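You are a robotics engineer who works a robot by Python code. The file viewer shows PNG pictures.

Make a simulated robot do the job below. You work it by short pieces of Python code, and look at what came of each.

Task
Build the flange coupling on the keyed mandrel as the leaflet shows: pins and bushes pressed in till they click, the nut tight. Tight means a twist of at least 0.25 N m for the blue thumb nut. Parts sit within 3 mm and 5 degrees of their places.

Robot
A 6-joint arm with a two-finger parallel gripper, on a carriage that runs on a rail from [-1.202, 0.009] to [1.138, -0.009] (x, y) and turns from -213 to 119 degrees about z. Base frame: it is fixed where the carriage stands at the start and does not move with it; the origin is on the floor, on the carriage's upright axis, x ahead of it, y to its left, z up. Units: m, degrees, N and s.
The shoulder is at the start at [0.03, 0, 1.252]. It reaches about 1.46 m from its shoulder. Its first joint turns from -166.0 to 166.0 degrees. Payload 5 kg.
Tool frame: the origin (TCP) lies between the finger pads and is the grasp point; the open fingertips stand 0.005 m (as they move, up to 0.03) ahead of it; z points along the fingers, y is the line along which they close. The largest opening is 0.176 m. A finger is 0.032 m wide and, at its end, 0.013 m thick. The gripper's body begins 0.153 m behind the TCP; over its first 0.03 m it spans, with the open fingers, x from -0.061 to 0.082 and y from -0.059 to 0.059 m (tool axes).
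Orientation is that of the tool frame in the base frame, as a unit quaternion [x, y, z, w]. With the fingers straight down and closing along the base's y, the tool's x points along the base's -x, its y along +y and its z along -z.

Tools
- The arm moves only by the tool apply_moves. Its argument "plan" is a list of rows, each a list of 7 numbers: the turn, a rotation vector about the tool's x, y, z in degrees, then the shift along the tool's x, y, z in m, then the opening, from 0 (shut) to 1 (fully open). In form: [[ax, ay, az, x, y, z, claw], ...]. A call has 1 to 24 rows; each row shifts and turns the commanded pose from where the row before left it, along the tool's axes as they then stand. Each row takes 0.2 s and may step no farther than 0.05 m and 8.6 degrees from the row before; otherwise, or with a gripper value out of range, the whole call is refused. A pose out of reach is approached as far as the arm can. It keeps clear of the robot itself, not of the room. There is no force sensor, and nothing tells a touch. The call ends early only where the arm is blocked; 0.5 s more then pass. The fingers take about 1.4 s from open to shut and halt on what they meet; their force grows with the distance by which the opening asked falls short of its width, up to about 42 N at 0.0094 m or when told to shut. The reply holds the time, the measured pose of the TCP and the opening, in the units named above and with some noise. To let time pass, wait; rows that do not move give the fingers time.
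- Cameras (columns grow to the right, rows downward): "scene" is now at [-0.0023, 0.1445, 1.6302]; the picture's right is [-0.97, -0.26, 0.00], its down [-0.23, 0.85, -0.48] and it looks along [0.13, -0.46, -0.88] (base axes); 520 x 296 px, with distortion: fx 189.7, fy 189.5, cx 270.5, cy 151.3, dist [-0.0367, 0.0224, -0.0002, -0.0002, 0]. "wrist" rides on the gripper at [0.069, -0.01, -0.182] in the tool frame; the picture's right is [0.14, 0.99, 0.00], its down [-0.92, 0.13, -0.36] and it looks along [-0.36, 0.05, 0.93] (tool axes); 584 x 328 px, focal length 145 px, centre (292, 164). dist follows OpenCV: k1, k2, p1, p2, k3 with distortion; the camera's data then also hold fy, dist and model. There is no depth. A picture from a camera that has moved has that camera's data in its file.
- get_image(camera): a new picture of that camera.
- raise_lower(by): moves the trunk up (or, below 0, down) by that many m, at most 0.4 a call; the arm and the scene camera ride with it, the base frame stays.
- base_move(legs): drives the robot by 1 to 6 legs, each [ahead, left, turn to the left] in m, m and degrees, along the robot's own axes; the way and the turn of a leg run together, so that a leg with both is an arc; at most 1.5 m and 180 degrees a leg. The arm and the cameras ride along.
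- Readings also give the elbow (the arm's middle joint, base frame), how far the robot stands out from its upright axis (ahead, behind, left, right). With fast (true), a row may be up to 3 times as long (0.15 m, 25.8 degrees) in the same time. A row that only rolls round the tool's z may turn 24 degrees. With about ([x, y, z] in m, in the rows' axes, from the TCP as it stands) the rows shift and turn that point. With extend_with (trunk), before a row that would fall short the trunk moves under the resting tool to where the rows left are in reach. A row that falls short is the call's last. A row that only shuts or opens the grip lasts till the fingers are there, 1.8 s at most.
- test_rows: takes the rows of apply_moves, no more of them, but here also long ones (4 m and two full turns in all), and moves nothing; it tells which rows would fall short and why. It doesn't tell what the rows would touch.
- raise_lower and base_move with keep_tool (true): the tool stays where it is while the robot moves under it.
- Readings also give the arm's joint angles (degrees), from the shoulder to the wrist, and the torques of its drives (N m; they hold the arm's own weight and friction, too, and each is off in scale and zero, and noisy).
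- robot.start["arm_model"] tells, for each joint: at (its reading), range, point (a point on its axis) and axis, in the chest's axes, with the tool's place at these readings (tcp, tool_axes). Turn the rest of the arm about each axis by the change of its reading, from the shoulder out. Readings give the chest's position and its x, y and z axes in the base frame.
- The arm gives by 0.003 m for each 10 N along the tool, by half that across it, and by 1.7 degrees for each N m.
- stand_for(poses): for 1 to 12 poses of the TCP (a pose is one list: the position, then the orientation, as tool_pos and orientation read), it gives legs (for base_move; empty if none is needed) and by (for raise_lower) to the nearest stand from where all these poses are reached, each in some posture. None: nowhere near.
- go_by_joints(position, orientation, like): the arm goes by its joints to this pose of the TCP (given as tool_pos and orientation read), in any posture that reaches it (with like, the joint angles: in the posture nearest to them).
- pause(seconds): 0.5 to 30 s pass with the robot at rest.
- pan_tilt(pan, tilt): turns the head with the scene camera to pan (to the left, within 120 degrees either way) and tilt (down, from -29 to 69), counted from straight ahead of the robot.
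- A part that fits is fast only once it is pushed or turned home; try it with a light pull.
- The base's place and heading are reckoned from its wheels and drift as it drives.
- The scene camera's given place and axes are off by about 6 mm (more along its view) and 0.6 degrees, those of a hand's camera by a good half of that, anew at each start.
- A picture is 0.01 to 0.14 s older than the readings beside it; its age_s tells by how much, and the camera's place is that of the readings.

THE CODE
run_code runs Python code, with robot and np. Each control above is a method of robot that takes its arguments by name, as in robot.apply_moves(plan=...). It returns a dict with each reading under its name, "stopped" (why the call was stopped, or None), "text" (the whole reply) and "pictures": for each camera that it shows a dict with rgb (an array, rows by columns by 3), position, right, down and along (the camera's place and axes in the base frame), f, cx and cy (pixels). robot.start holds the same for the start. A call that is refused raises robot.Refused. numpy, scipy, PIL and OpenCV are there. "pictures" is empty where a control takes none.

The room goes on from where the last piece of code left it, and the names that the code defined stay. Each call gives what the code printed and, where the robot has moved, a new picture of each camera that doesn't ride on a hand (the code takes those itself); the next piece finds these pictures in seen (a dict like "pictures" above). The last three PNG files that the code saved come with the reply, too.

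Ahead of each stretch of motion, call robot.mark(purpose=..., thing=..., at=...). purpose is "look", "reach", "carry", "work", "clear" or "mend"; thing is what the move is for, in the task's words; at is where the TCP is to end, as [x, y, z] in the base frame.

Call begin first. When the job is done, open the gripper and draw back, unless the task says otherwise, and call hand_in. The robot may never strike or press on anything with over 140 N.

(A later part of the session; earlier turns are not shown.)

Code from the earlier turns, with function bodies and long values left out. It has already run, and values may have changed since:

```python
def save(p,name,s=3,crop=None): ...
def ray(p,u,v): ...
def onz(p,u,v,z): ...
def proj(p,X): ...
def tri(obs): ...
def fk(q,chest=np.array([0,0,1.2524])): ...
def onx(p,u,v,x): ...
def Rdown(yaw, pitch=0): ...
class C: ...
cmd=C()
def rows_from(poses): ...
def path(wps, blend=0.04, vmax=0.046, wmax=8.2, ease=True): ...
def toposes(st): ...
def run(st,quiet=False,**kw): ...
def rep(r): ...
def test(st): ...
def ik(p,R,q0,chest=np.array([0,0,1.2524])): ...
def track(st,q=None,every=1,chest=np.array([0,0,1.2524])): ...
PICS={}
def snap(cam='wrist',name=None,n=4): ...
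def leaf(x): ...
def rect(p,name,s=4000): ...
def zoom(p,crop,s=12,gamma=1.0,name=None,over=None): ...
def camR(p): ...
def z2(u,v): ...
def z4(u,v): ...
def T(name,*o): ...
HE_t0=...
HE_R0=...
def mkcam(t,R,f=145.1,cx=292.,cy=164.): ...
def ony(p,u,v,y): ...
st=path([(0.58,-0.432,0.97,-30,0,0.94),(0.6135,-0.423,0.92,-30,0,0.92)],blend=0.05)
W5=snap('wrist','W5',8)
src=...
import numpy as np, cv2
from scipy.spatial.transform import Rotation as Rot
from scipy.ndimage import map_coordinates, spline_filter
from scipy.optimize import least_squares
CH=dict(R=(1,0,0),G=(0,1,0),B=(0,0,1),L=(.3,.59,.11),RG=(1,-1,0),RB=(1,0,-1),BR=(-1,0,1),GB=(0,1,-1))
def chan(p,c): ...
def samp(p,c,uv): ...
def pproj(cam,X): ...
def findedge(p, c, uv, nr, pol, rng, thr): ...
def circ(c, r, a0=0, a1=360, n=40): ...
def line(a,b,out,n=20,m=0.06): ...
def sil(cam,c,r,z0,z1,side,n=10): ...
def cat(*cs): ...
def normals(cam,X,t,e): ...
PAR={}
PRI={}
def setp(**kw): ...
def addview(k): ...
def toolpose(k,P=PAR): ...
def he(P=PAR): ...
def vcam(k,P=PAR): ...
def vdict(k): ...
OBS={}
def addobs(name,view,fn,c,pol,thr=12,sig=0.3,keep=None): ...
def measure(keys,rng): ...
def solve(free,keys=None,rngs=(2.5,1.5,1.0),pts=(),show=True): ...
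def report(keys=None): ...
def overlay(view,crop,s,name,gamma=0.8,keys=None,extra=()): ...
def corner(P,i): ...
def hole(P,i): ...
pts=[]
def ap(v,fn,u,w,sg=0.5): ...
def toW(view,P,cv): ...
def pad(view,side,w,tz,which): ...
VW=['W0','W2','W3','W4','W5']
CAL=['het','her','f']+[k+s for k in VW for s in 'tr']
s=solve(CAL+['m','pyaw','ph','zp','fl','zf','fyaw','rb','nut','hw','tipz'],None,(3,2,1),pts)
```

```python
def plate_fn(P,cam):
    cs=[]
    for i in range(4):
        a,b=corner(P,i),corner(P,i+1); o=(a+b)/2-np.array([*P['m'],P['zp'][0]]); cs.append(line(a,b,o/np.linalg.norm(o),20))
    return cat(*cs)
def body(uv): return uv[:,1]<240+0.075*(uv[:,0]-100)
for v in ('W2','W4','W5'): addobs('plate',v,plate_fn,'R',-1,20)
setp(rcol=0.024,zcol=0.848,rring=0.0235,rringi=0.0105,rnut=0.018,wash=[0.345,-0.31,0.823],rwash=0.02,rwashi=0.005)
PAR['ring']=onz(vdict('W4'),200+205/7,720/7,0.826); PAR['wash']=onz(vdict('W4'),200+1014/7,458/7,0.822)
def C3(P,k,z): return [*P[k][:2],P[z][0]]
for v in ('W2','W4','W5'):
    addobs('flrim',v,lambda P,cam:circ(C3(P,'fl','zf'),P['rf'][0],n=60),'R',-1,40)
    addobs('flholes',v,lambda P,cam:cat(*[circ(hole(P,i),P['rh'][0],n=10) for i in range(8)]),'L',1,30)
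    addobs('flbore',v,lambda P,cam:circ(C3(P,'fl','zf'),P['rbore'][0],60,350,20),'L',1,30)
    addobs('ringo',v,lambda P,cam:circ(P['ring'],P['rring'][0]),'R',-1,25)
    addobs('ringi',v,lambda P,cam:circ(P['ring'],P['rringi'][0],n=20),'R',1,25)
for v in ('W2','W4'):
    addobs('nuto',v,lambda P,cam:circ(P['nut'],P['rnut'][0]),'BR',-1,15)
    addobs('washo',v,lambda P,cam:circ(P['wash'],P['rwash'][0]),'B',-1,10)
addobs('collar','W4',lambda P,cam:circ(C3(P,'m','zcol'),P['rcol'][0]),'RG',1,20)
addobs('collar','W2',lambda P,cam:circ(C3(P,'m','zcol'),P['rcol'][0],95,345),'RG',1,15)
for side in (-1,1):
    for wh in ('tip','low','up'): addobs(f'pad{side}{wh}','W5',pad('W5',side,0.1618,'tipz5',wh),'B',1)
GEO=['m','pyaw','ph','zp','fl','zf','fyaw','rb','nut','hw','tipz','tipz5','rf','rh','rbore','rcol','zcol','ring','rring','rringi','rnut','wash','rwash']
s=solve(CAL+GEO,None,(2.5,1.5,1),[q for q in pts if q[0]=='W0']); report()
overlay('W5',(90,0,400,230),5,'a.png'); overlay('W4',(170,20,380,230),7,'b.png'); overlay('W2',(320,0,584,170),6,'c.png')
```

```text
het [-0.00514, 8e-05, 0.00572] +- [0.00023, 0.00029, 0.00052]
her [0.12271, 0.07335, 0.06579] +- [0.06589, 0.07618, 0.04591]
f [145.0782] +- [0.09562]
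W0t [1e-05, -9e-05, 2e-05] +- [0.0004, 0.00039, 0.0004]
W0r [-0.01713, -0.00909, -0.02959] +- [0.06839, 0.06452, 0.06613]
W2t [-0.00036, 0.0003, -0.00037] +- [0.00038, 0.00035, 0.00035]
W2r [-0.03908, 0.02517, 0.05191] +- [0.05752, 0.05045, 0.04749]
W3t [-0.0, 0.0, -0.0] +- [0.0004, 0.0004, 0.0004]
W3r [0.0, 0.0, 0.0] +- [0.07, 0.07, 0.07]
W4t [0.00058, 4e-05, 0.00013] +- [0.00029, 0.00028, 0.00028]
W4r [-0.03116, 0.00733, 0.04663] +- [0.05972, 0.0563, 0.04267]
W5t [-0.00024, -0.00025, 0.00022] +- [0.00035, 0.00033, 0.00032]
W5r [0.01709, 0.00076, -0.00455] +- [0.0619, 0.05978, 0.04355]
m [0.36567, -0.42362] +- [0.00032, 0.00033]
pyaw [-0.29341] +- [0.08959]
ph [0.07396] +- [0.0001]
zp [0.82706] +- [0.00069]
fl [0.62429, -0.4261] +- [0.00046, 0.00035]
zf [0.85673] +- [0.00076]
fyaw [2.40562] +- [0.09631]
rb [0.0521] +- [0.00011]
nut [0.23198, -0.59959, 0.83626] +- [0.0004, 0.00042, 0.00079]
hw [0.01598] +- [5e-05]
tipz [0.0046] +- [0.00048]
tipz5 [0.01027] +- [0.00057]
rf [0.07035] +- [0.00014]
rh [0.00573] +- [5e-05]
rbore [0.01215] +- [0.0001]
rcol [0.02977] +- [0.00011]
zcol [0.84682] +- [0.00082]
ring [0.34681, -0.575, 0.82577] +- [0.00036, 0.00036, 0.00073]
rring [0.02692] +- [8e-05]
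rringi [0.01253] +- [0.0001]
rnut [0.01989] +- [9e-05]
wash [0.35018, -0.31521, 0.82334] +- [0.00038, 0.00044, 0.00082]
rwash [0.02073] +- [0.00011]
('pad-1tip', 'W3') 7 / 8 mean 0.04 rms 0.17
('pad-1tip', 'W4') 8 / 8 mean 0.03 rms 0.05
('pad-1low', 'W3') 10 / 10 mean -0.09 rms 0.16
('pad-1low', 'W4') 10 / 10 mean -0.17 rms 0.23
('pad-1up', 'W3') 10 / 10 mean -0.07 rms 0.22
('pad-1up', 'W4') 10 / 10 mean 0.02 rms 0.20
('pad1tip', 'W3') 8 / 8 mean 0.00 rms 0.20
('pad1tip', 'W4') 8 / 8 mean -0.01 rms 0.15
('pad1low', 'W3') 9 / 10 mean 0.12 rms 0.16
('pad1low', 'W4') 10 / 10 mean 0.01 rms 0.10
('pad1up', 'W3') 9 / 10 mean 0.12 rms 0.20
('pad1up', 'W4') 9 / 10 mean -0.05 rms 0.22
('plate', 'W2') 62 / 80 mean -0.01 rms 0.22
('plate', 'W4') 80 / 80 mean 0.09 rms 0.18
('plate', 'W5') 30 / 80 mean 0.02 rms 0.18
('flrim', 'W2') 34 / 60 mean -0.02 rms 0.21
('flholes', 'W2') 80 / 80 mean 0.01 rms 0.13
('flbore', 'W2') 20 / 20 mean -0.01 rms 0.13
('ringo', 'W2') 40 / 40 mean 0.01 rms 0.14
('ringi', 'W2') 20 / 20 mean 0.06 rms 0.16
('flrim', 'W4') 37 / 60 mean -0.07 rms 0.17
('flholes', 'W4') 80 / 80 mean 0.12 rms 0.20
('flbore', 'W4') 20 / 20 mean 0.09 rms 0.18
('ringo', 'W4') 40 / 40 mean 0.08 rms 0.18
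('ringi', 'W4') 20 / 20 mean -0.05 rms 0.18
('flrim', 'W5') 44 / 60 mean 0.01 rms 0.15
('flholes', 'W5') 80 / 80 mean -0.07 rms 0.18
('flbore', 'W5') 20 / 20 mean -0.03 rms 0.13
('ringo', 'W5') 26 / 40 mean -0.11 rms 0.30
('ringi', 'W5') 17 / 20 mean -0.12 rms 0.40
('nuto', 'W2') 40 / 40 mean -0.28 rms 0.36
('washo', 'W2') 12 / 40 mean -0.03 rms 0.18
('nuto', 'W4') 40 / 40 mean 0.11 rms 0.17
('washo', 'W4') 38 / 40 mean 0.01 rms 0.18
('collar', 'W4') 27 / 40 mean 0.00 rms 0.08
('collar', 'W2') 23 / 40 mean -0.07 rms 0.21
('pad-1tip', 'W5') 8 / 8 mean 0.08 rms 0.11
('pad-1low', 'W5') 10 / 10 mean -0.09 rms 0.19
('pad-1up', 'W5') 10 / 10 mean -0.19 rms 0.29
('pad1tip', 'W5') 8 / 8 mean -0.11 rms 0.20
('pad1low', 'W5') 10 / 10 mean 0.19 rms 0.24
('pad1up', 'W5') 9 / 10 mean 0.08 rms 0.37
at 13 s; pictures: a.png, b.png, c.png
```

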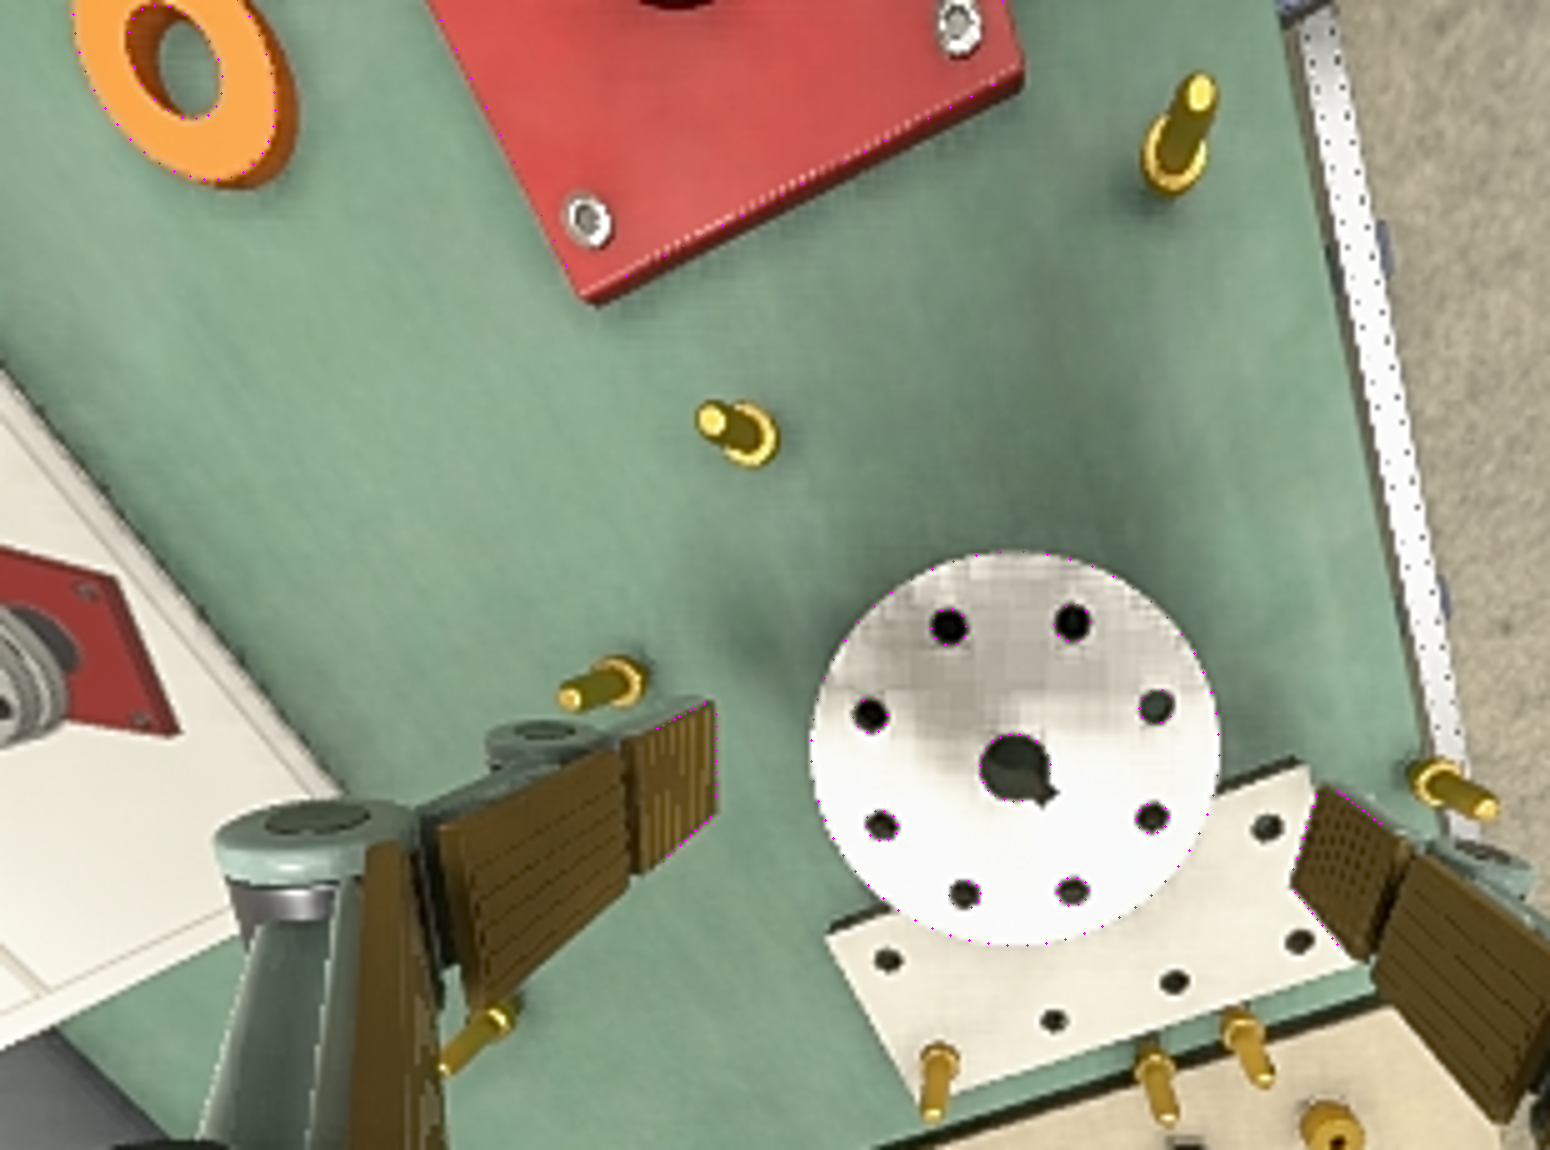

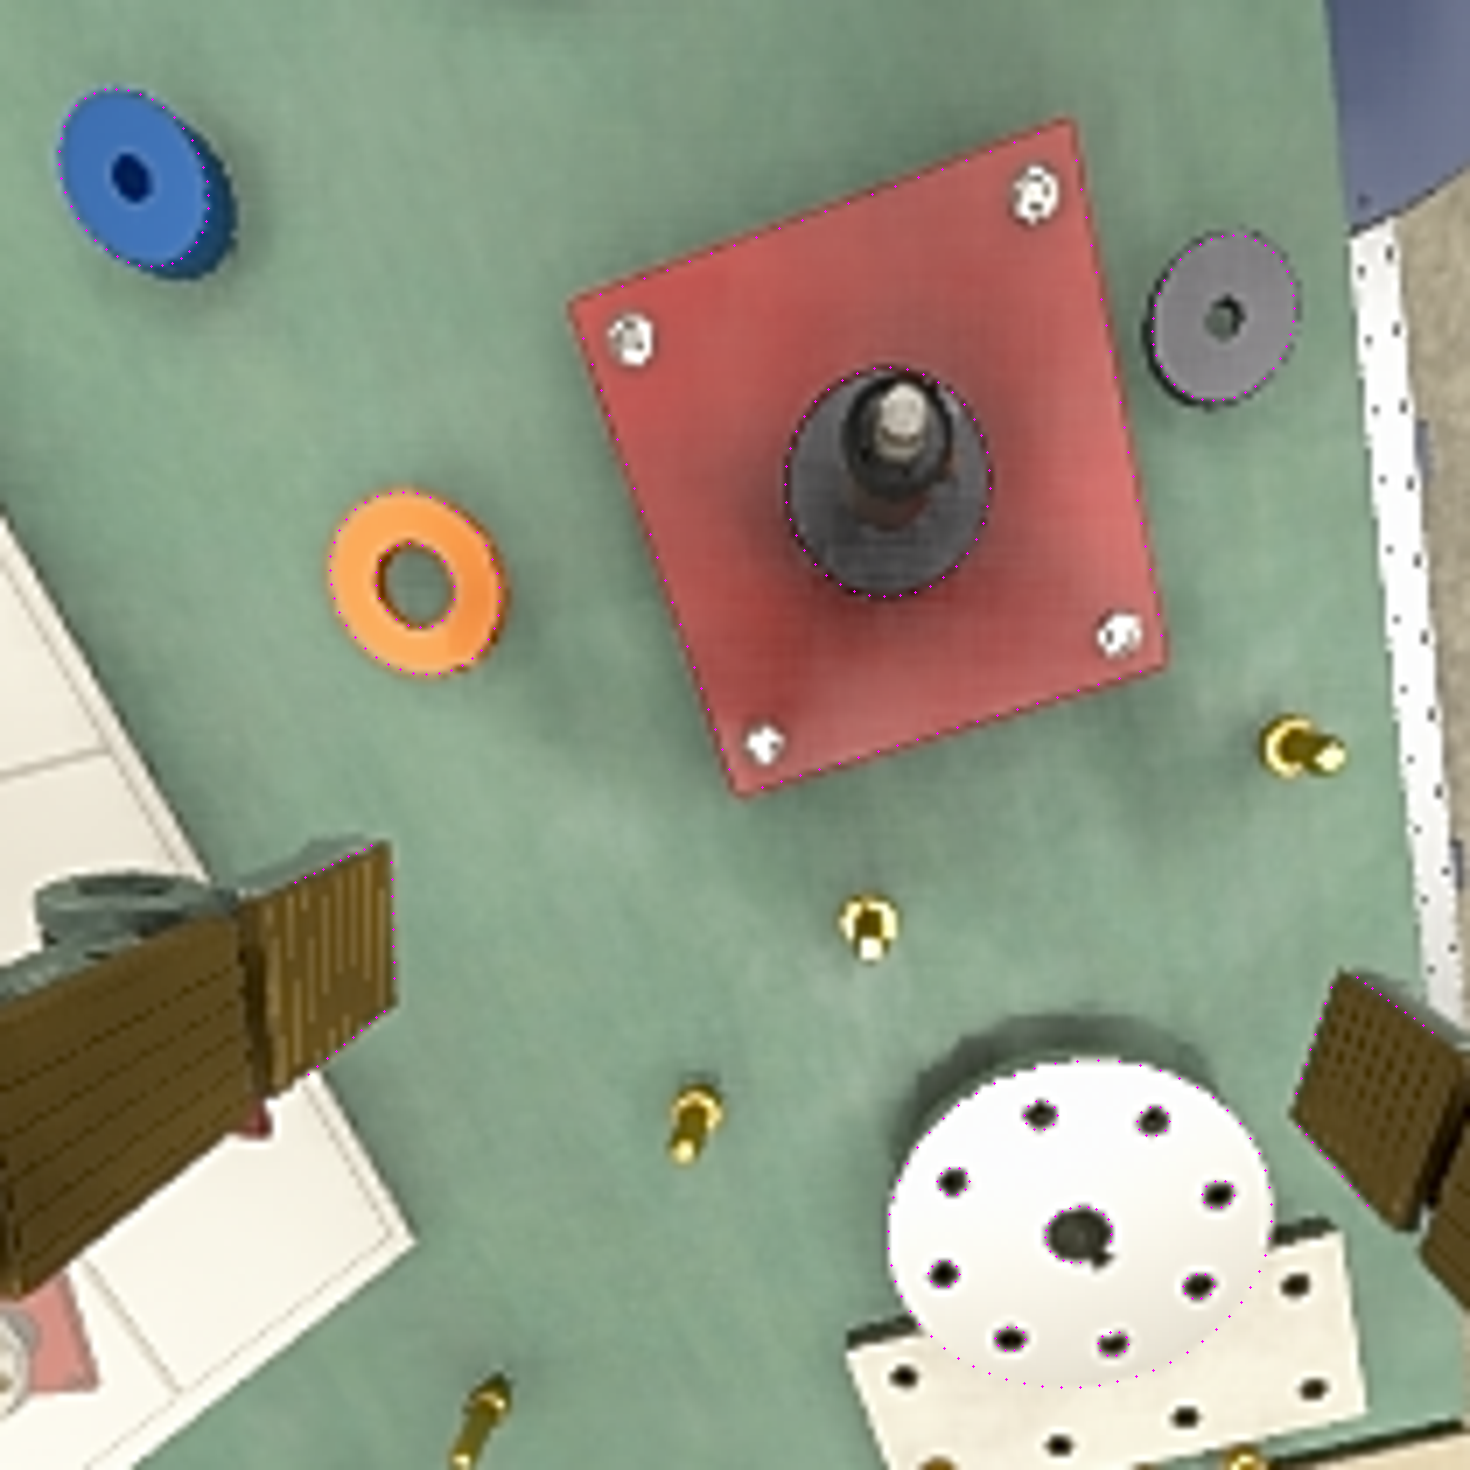

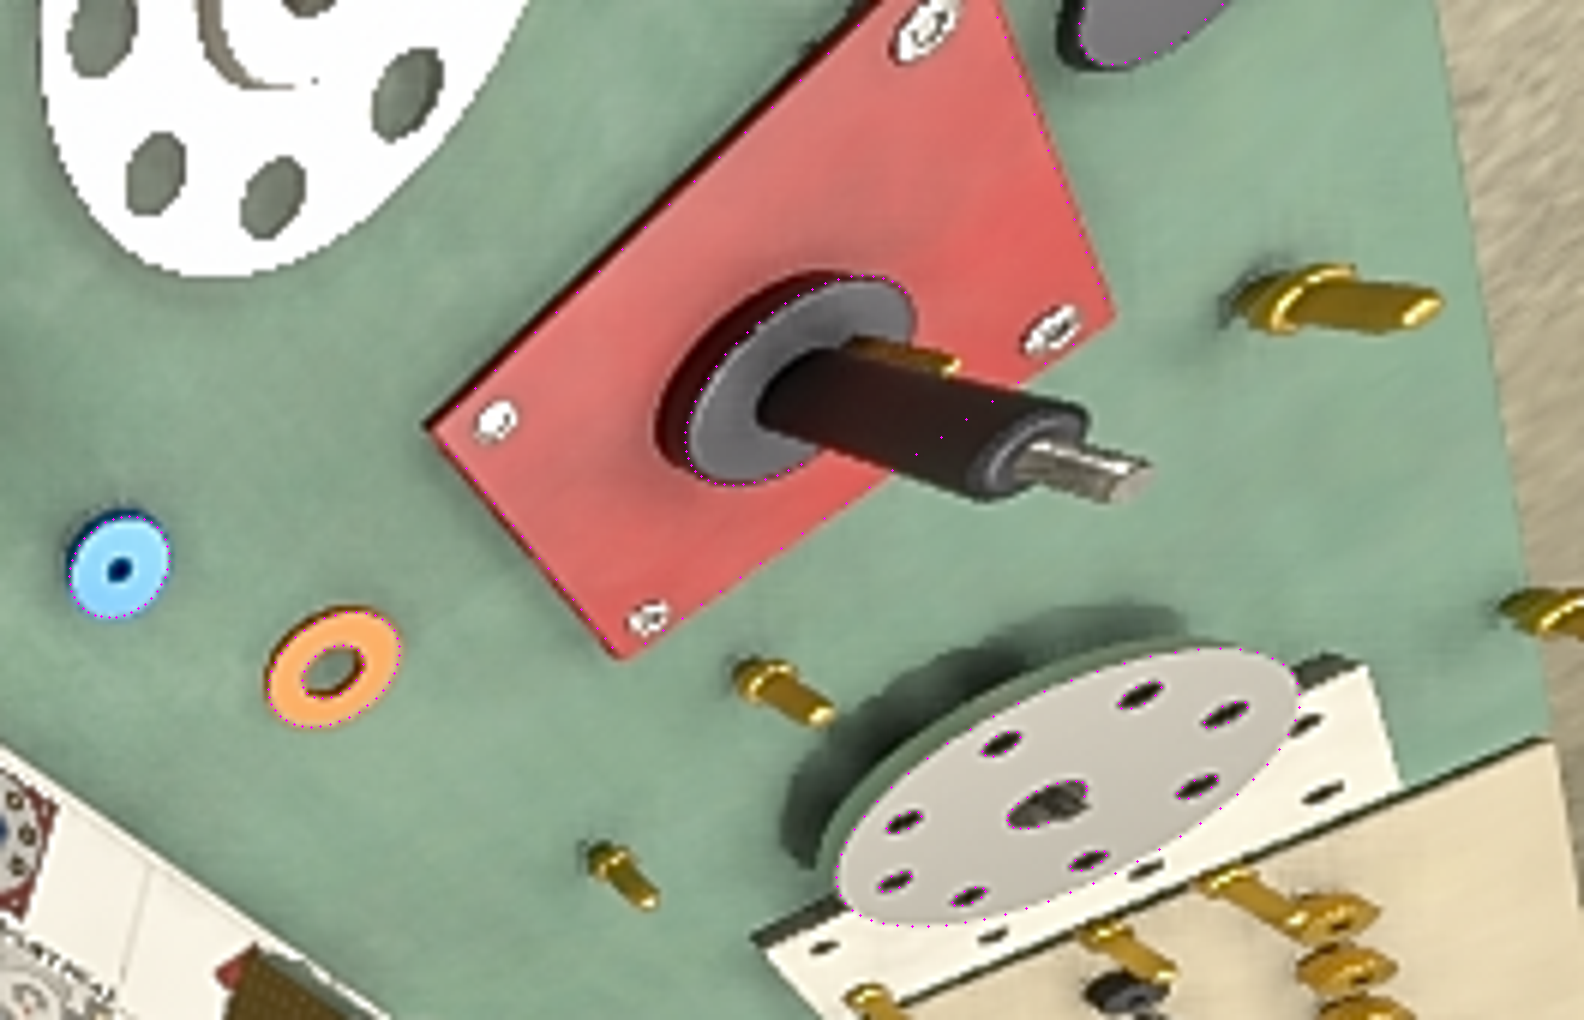

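```python
D2,D4,D5=vdict('W2'),vdict('W4'),vdict('W5')
def z2(u,v): return (D2,385+u/9,v/9)
def z4(u,v): return (D4,200+u/7,v/7)
def z5(u,v): return (D5,90+u/5,v/5)
def onaxis(p,u,v,c):
    o,d=ray(p,u,v); t=((np.array(c[:2])-o[:2])@d[:2])/(d[:2]@d[:2]); return o+t*d
T('shaft top',z2(962,675),z4(689,575)); T('stud top',z2(1113,727),z4(695,548))
T('p4 tip',z2(1548,466),z4(1120,897),z5(1200,91)); T('p3 tip',z2(647,1072),z4(659,1088),z5(712,420)); T('p4 collar',z2(1390,452),z4(1081,886),z5(1176,153)); T('p3 collar',z2(572,1020),z4(659,1065),z5(748,434))
T('rack c',z4(637,1493),z5(826,936),(D2,320+762/6,950/6)); T('rack c2',z4(1131,1372),z5(1303,768),(D2,320+1366/6,665/6))
print('key top',ony(*z2(843,545),PAR['m'][1]+0.0135),'key base',onz(*z2(700,512),0.847), onz(D4,275+730/24,65+510/24,0.88))
print('keyway',onz(*z5(1050,802),0.8567)[:2]-PAR['fl'])
setp(rm=0.012,zm=0.935,rs=0.005,zs=0.963,zfb=0.845)
for sd in (-1,1):
    addobs(f'shaft{sd}','W2',lambda P,cam,sd=sd:sil(cam,P['m'],P['rm'][0],0.895,0.925,sd),'L',1,15)
    addobs(f'stud{sd}','W2',lambda P,cam,sd=sd:sil(cam,P['m'],P['rs'][0],0.951,0.96,sd,5),'G',0,10)
addobs('flbot','W2',lambda P,cam:circ(C3(P,'fl','zfb'),P['rf'][0],150,240,20),'L',-1,8)
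s=solve(['rm','zfb'],[('shaft-1','W2'),('shaft1','W2'),('flbot','W2')]); report([('shaft-1','W2'),('shaft1','W2'),('flbot','W2')])
del OBS[('stud-1','W2')],OBS[('stud1','W2')]
m=PAR['m']
overlay('W2',(425,40,525,100),16,'a.png',extra=[circ([*m,0.933],0.012)[0],circ([*m,0.963],0.005)[0],circ([*m,0.933],0.005)[0],circ([*m,0.847],0.012)[0],circ([*m,0.827],0.03)[0]])
zoom(PICS['W2'],(515,30,570,70),26,0.8,'b.png'); zoom(PICS['W5'],(305,8,345,48),26,0.8,'c.png')
```

```text
shaft top [ 0.3654 -0.4231  0.9336] [0.0003, 0.0003]
stud top [ 0.3655 -0.4237  0.9623] [0.0004, 0.0004]
p4 tip [ 0.476  -0.3172  0.863 ] [0.0002, 0.0004, 0.0003]
p3 tip [ 0.4936 -0.4674  0.8628] [0.0004, 0.0004, 0.0]
p4 collar [ 0.4766 -0.3176  0.8353] [0.0005, 0.0008, 0.0004]
p3 collar [ 0.4938 -0.4671  0.8328] [0.0012, 0.0013, 0.0004]
rack c [ 0.6714 -0.5307  0.8291] [0.001, 0.0005, 0.0006]
rack c2 [ 0.6724 -0.3254  0.8302] [0.0009, 0.0011, 0.0004]
key top [ 0.3614 -0.4101  0.8903] key base [ 0.3664 -0.4072  0.847 ] [ 0.3684 -0.409   0.88  ]
keyway [0.0161 0.0068]
rm [0.01173] +- [0.00011]
zfb [0.84461] +- [0.00021]
('shaft-1', 'W2') 10 / 10 mean 0.21 rms 0.27
('shaft1', 'W2') 10 / 10 mean -0.21 rms 0.27
('flbot', 'W2') 20 / 20 mean -0.00 rms 0.07
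at 13 s; pictures: a.png, b.png, c.png
```

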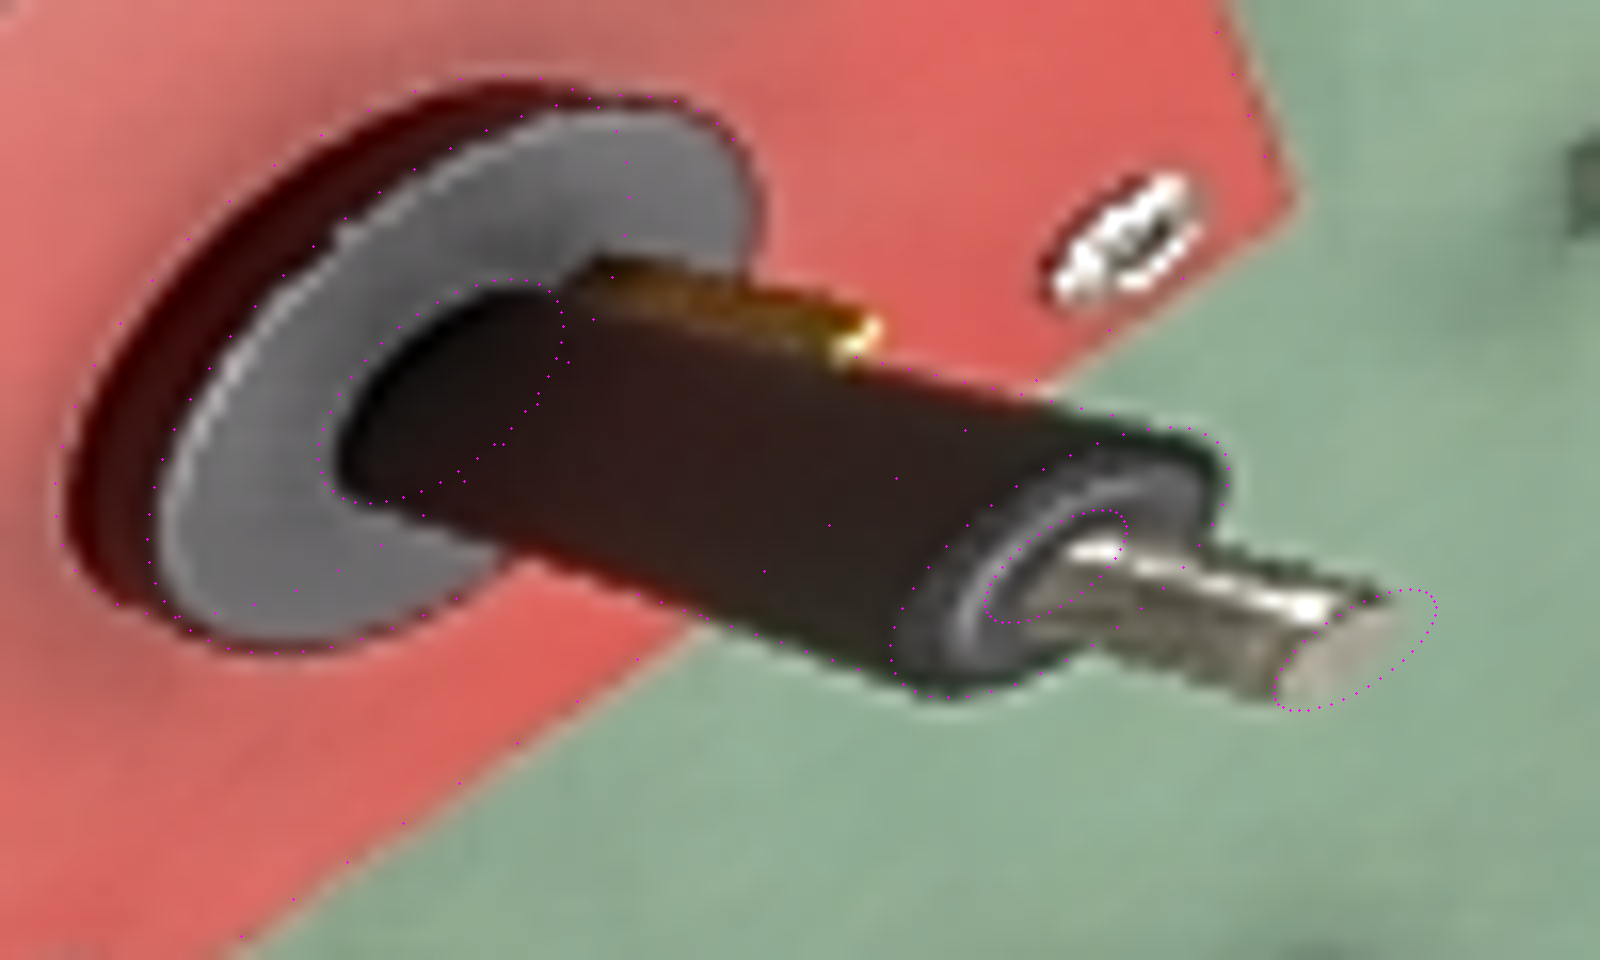

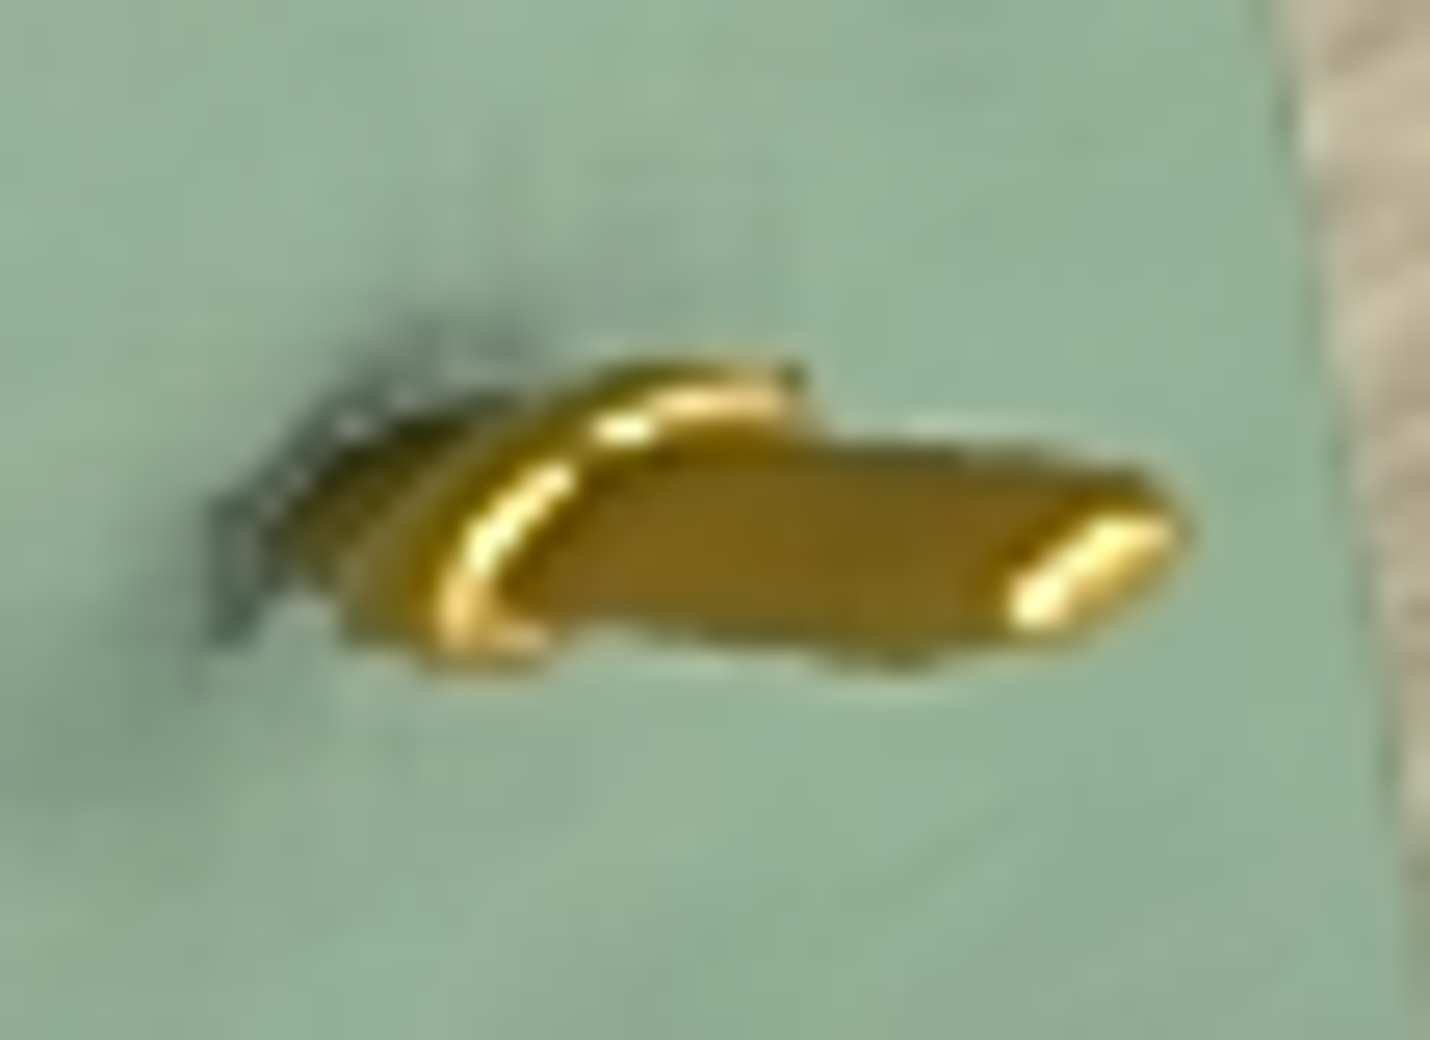

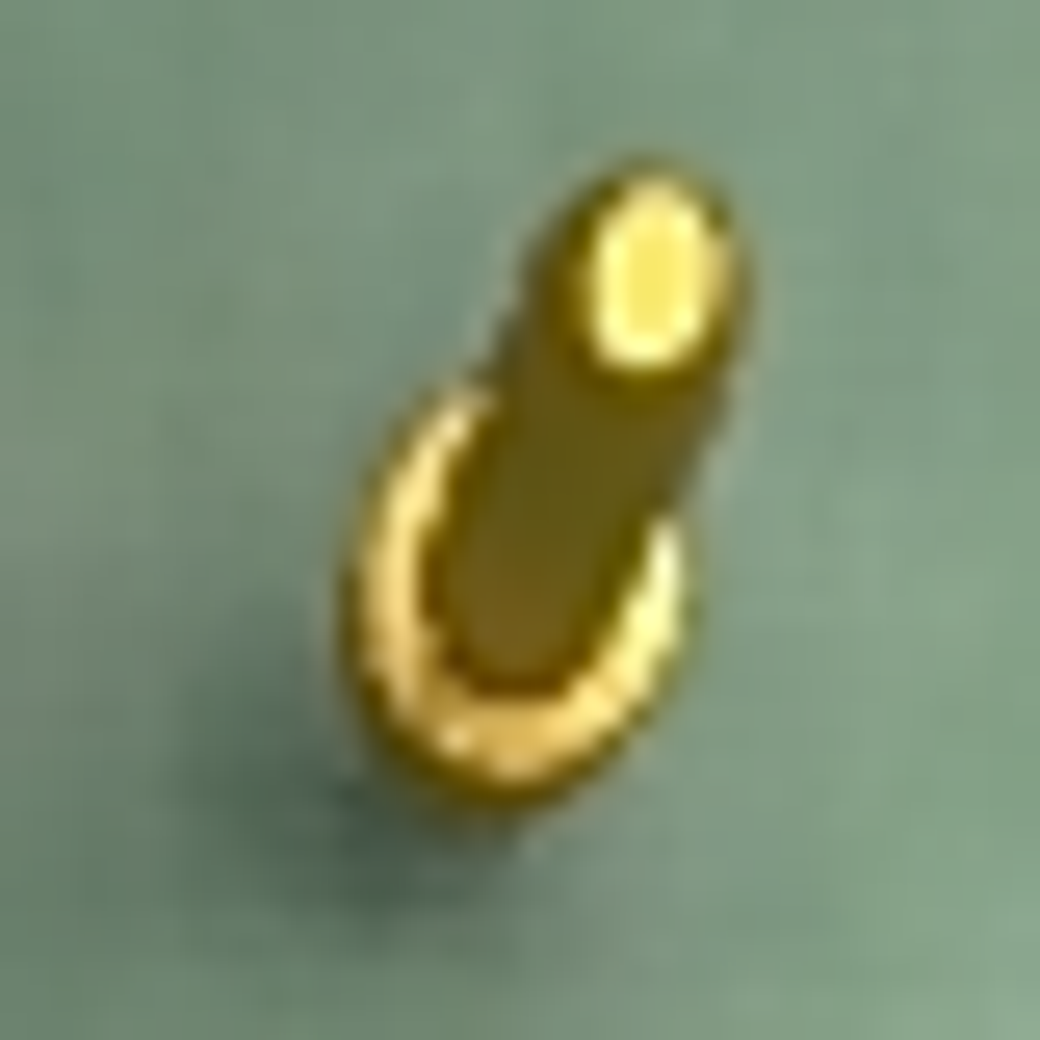

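```python
def poserr(k):
    t,R=toolpose(k); p=PICS[k]; print(k,'tool',t,'-cmd mm',np.round((t-p['cmd_p'])*1000,2),'rot',np.round((R*p['cmd_R'].inv()).as_rotvec(degrees=True),2))
for k in VW: poserr(k)
fl=PAR['fl']
robot.mark(purpose='reach',thing='lower flange',at=[float(fl[0]),float(fl[1]),0.855])
run(path([(fl[0],fl[1],0.885,-30,0,0.92),(fl[0],fl[1],0.855,-30,0,0.92)],blend=0.015,vmax=0.025))
W6=snap('wrist','W6',6); addview('W6')
def flobs(v):
    addobs('flrim',v,lambda P,cam:circ(C3(P,'fl','zf'),P['rf'][0],n=60),'R',-1,40)
    addobs('flholes',v,lambda P,cam:cat(*[circ(hole(P,i),P['rh'][0],n=10) for i in range(8)]),'L',1,30)
    addobs('flbore',v,lambda P,cam:circ(C3(P,'fl','zf'),P['rbore'][0],60,350,20),'L',1,30)
flobs('W6'); ks=[k for k in OBS if k[1]=='W6']; solve(['W6t','W6r'],ks); report(ks); poserr('W6')
overlay('W6',(130,0,450,260),5,'a.png')
```

```text
W0 tool [-0.3358 -0.5428  1.2013] -cmd mm [-0.19 -0.35  0.29] rot [-0.01  0.02 -0.04]
W2 tool [ 0.1494 -0.6585  1.0856] -cmd mm [-0.61  0.39 -0.27] rot [ 0.15  0.67 -0.04]
W3 tool [ 0.3507 -0.7382  1.0746] -cmd mm [-1.56  0.1   1.16] rot [-0.14  0.12 -0.01]
W4 tool [ 0.4595 -0.4598  1.0002] -cmd mm [-0.49  0.18  0.18] rot [-0.12  0.24  0.18]
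W5 tool [ 0.6162 -0.4226  0.9211] -cmd mm [2.7  0.36 1.11] rot [0.03 0.21 0.23]
t 14.0 pos [0.6238, -0.4276, 0.855] err mm [-0.5 -1.5  0. ] rot err [0.03 0.11 0.23] w 0.1618 q [35.8, 36.6, 0.0, 108.1, 0.0, 35.4, -6.0] tq [1.09, -71.98, 0.1, -17.82, 0.42, -0.82, 0.17] chest 1.0527
W6t [-0.00056, 0.00026, 0.00032] +- [6e-05, 6e-05, 0.00014]
W6r [0.00138, 0.00548, -0.00216] +- [0.06675, 0.06813, 0.05842]
('flrim', 'W6') 41 / 60 mean 0.08 rms 0.16
('flholes', 'W6') 80 / 80 mean -0.26 rms 0.31
('flbore', 'W6') 20 / 20 mean -0.17 rms 0.21
W6 tool [ 0.6236 -0.4274  0.8558] -cmd mm [-0.71 -1.29  0.8 ] rot [0.07 0.09 0.2 ]
at 14 s; pictures: scene, a.png
```

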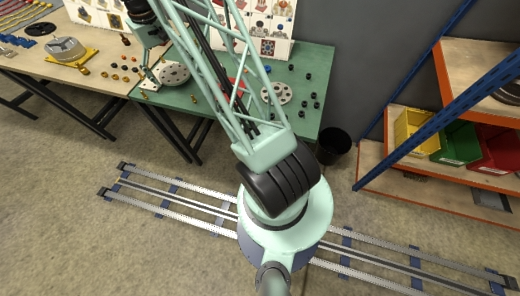

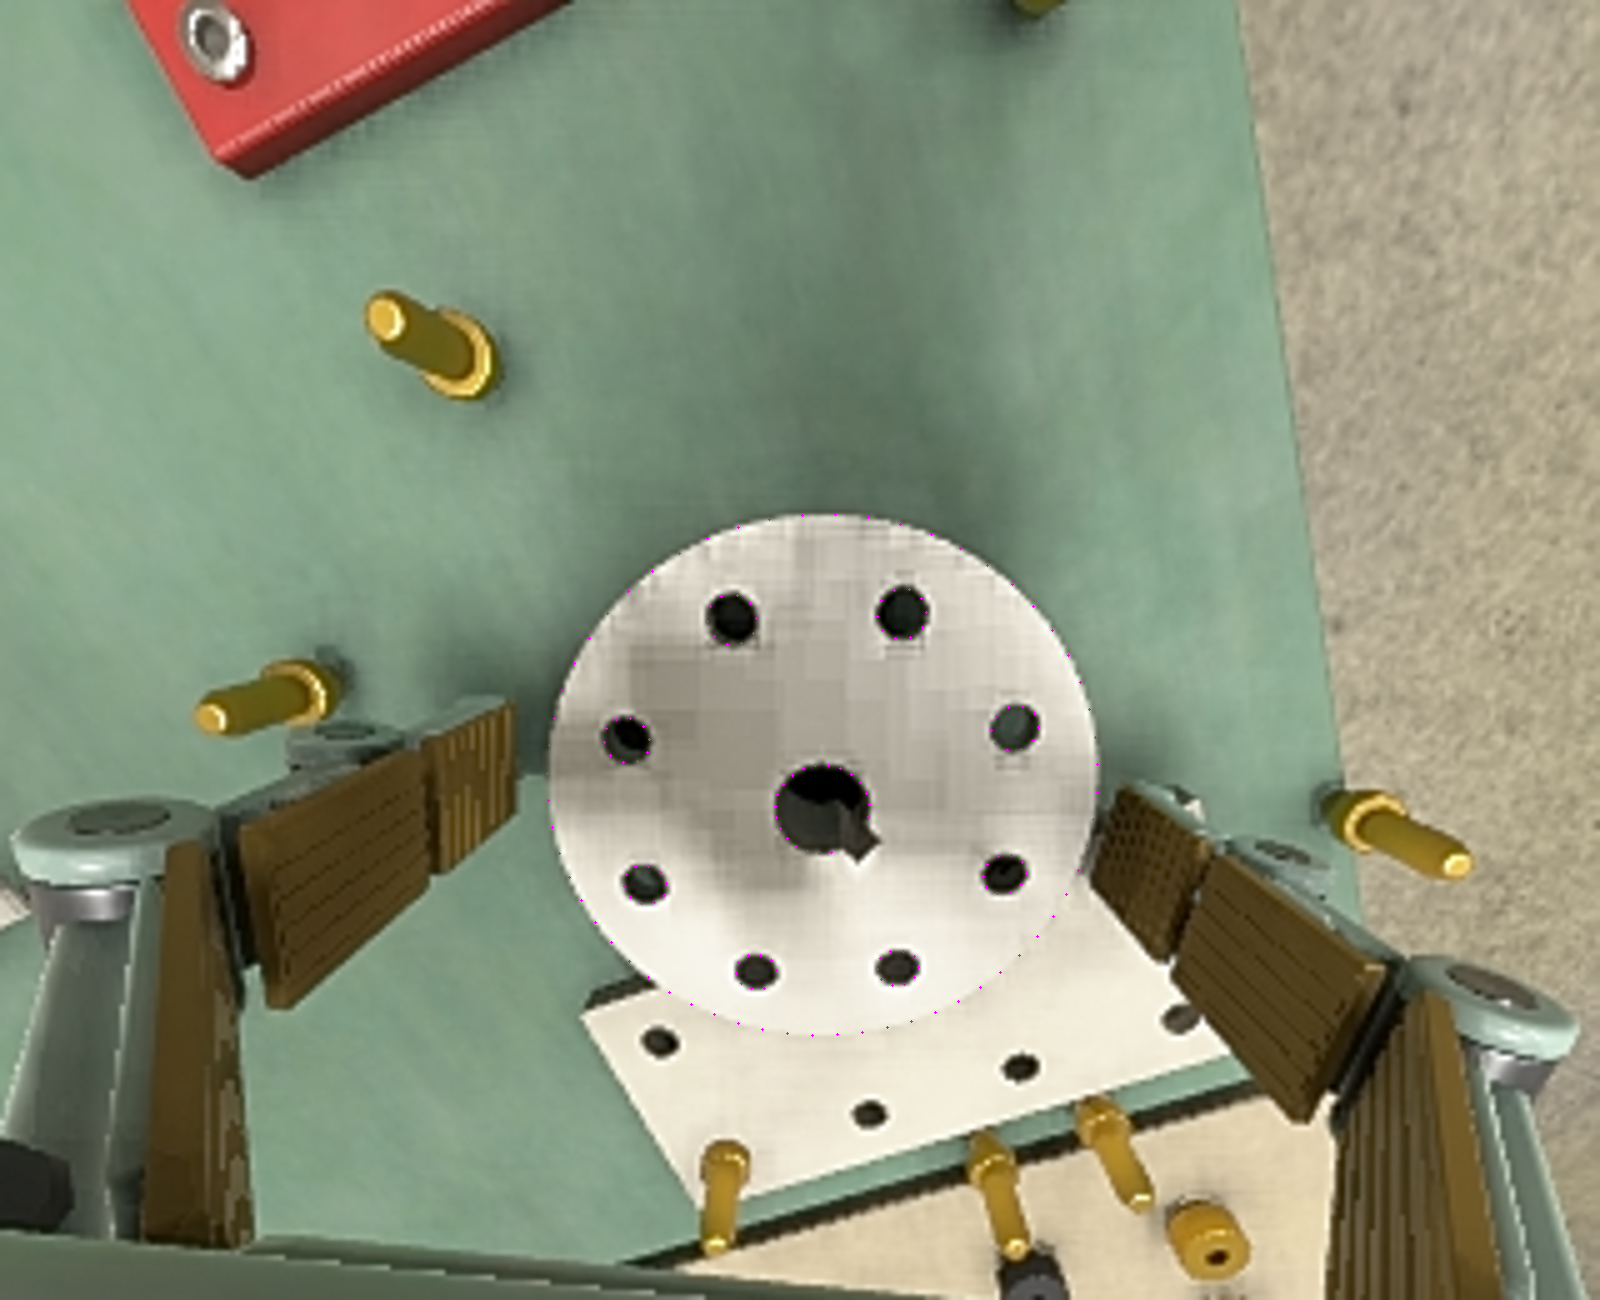

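```python
def grip(g,n=1): return run([np.array([*cmd.p,cmd.yaw,cmd.pitch,g])]*n)
grip(0.0)
W7=snap('wrist','W7',6); addview('W7')
save(W7,'a.png',5,(130,0,450,260))
```

```text
t 15.2 pos [0.6233, -0.4265, 0.8573] err mm [-1.  -0.4  2.3] rot err [-0.03 -0.11  0.09] w 0.1386 q [35.8, 36.6, 0.0, 108.1, 0.2, 35.3, -6.0] tq [1.65, -74.66, 0.57, -18.92, 0.45, -0.59, 0.15] chest 1.0527
at 15 s; pictures: scene, a.png
```

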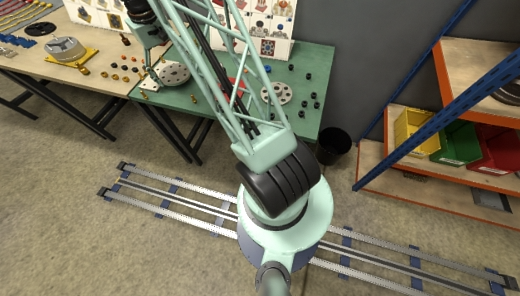

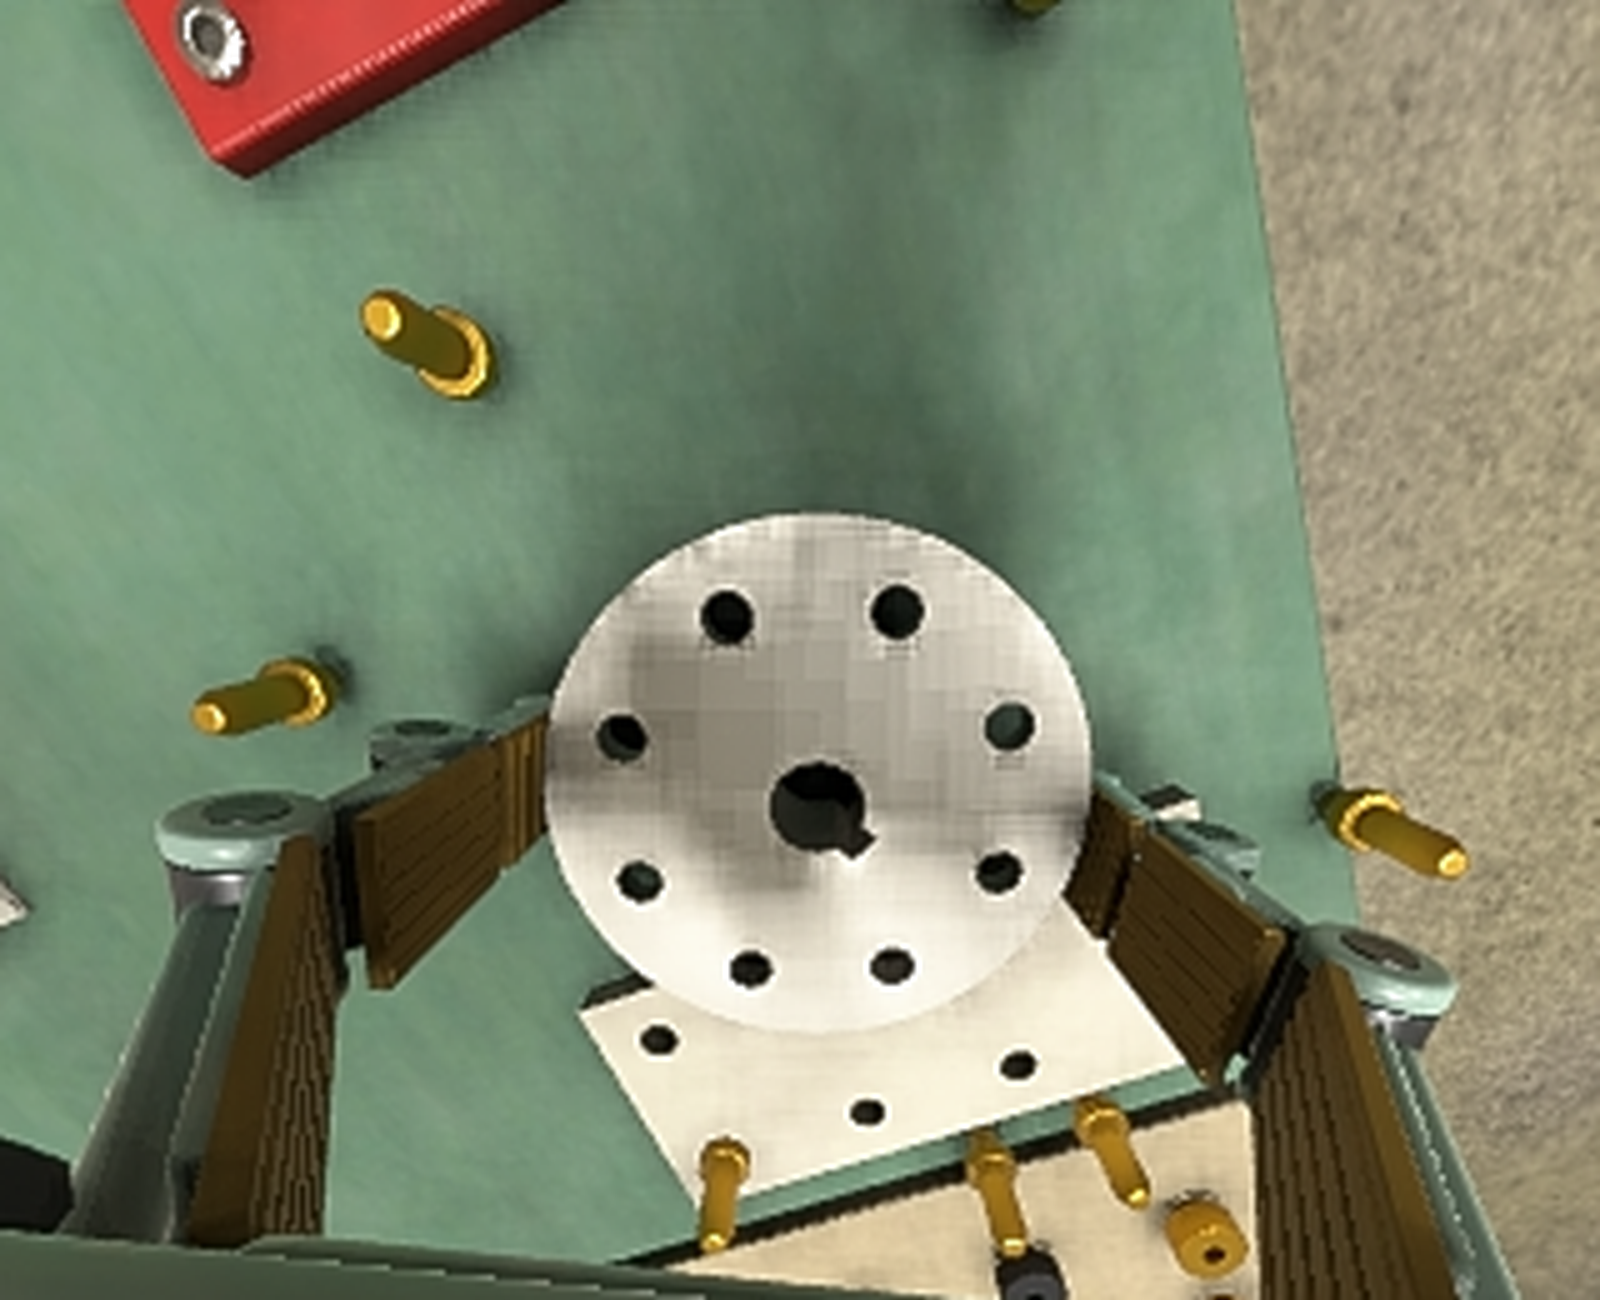

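```python
m=PAR['m']
robot.mark(purpose='carry',thing='lower flange',at=[float(m[0]),float(m[1]),0.885])
st=path([(fl[0],fl[1],0.94,-28,0,0),(0.50,m[1],1.02,5,0,0),(m[0],m[1],1.015,34.8,0,0)],blend=0.06,vmax=0.04); run(st)
W8=snap('wrist','W8',6); addview('W8'); save(W8,'a.png',3)
```

```text
t 17.9 pos [0.3648, -0.4243, 1.014] err mm [-0.9 -0.7 -1. ] rot err [-0.14  0.08 -0.14] w 0.1384 q [51.7, 13.7, 0.0, 125.4, -0.3, 40.8, -86.1] tq [0.52, -57.67, -0.27, -24.4, 0.23, -1.29, 0.05] chest 1.0527
at 18 s; pictures: scene, a.png
```

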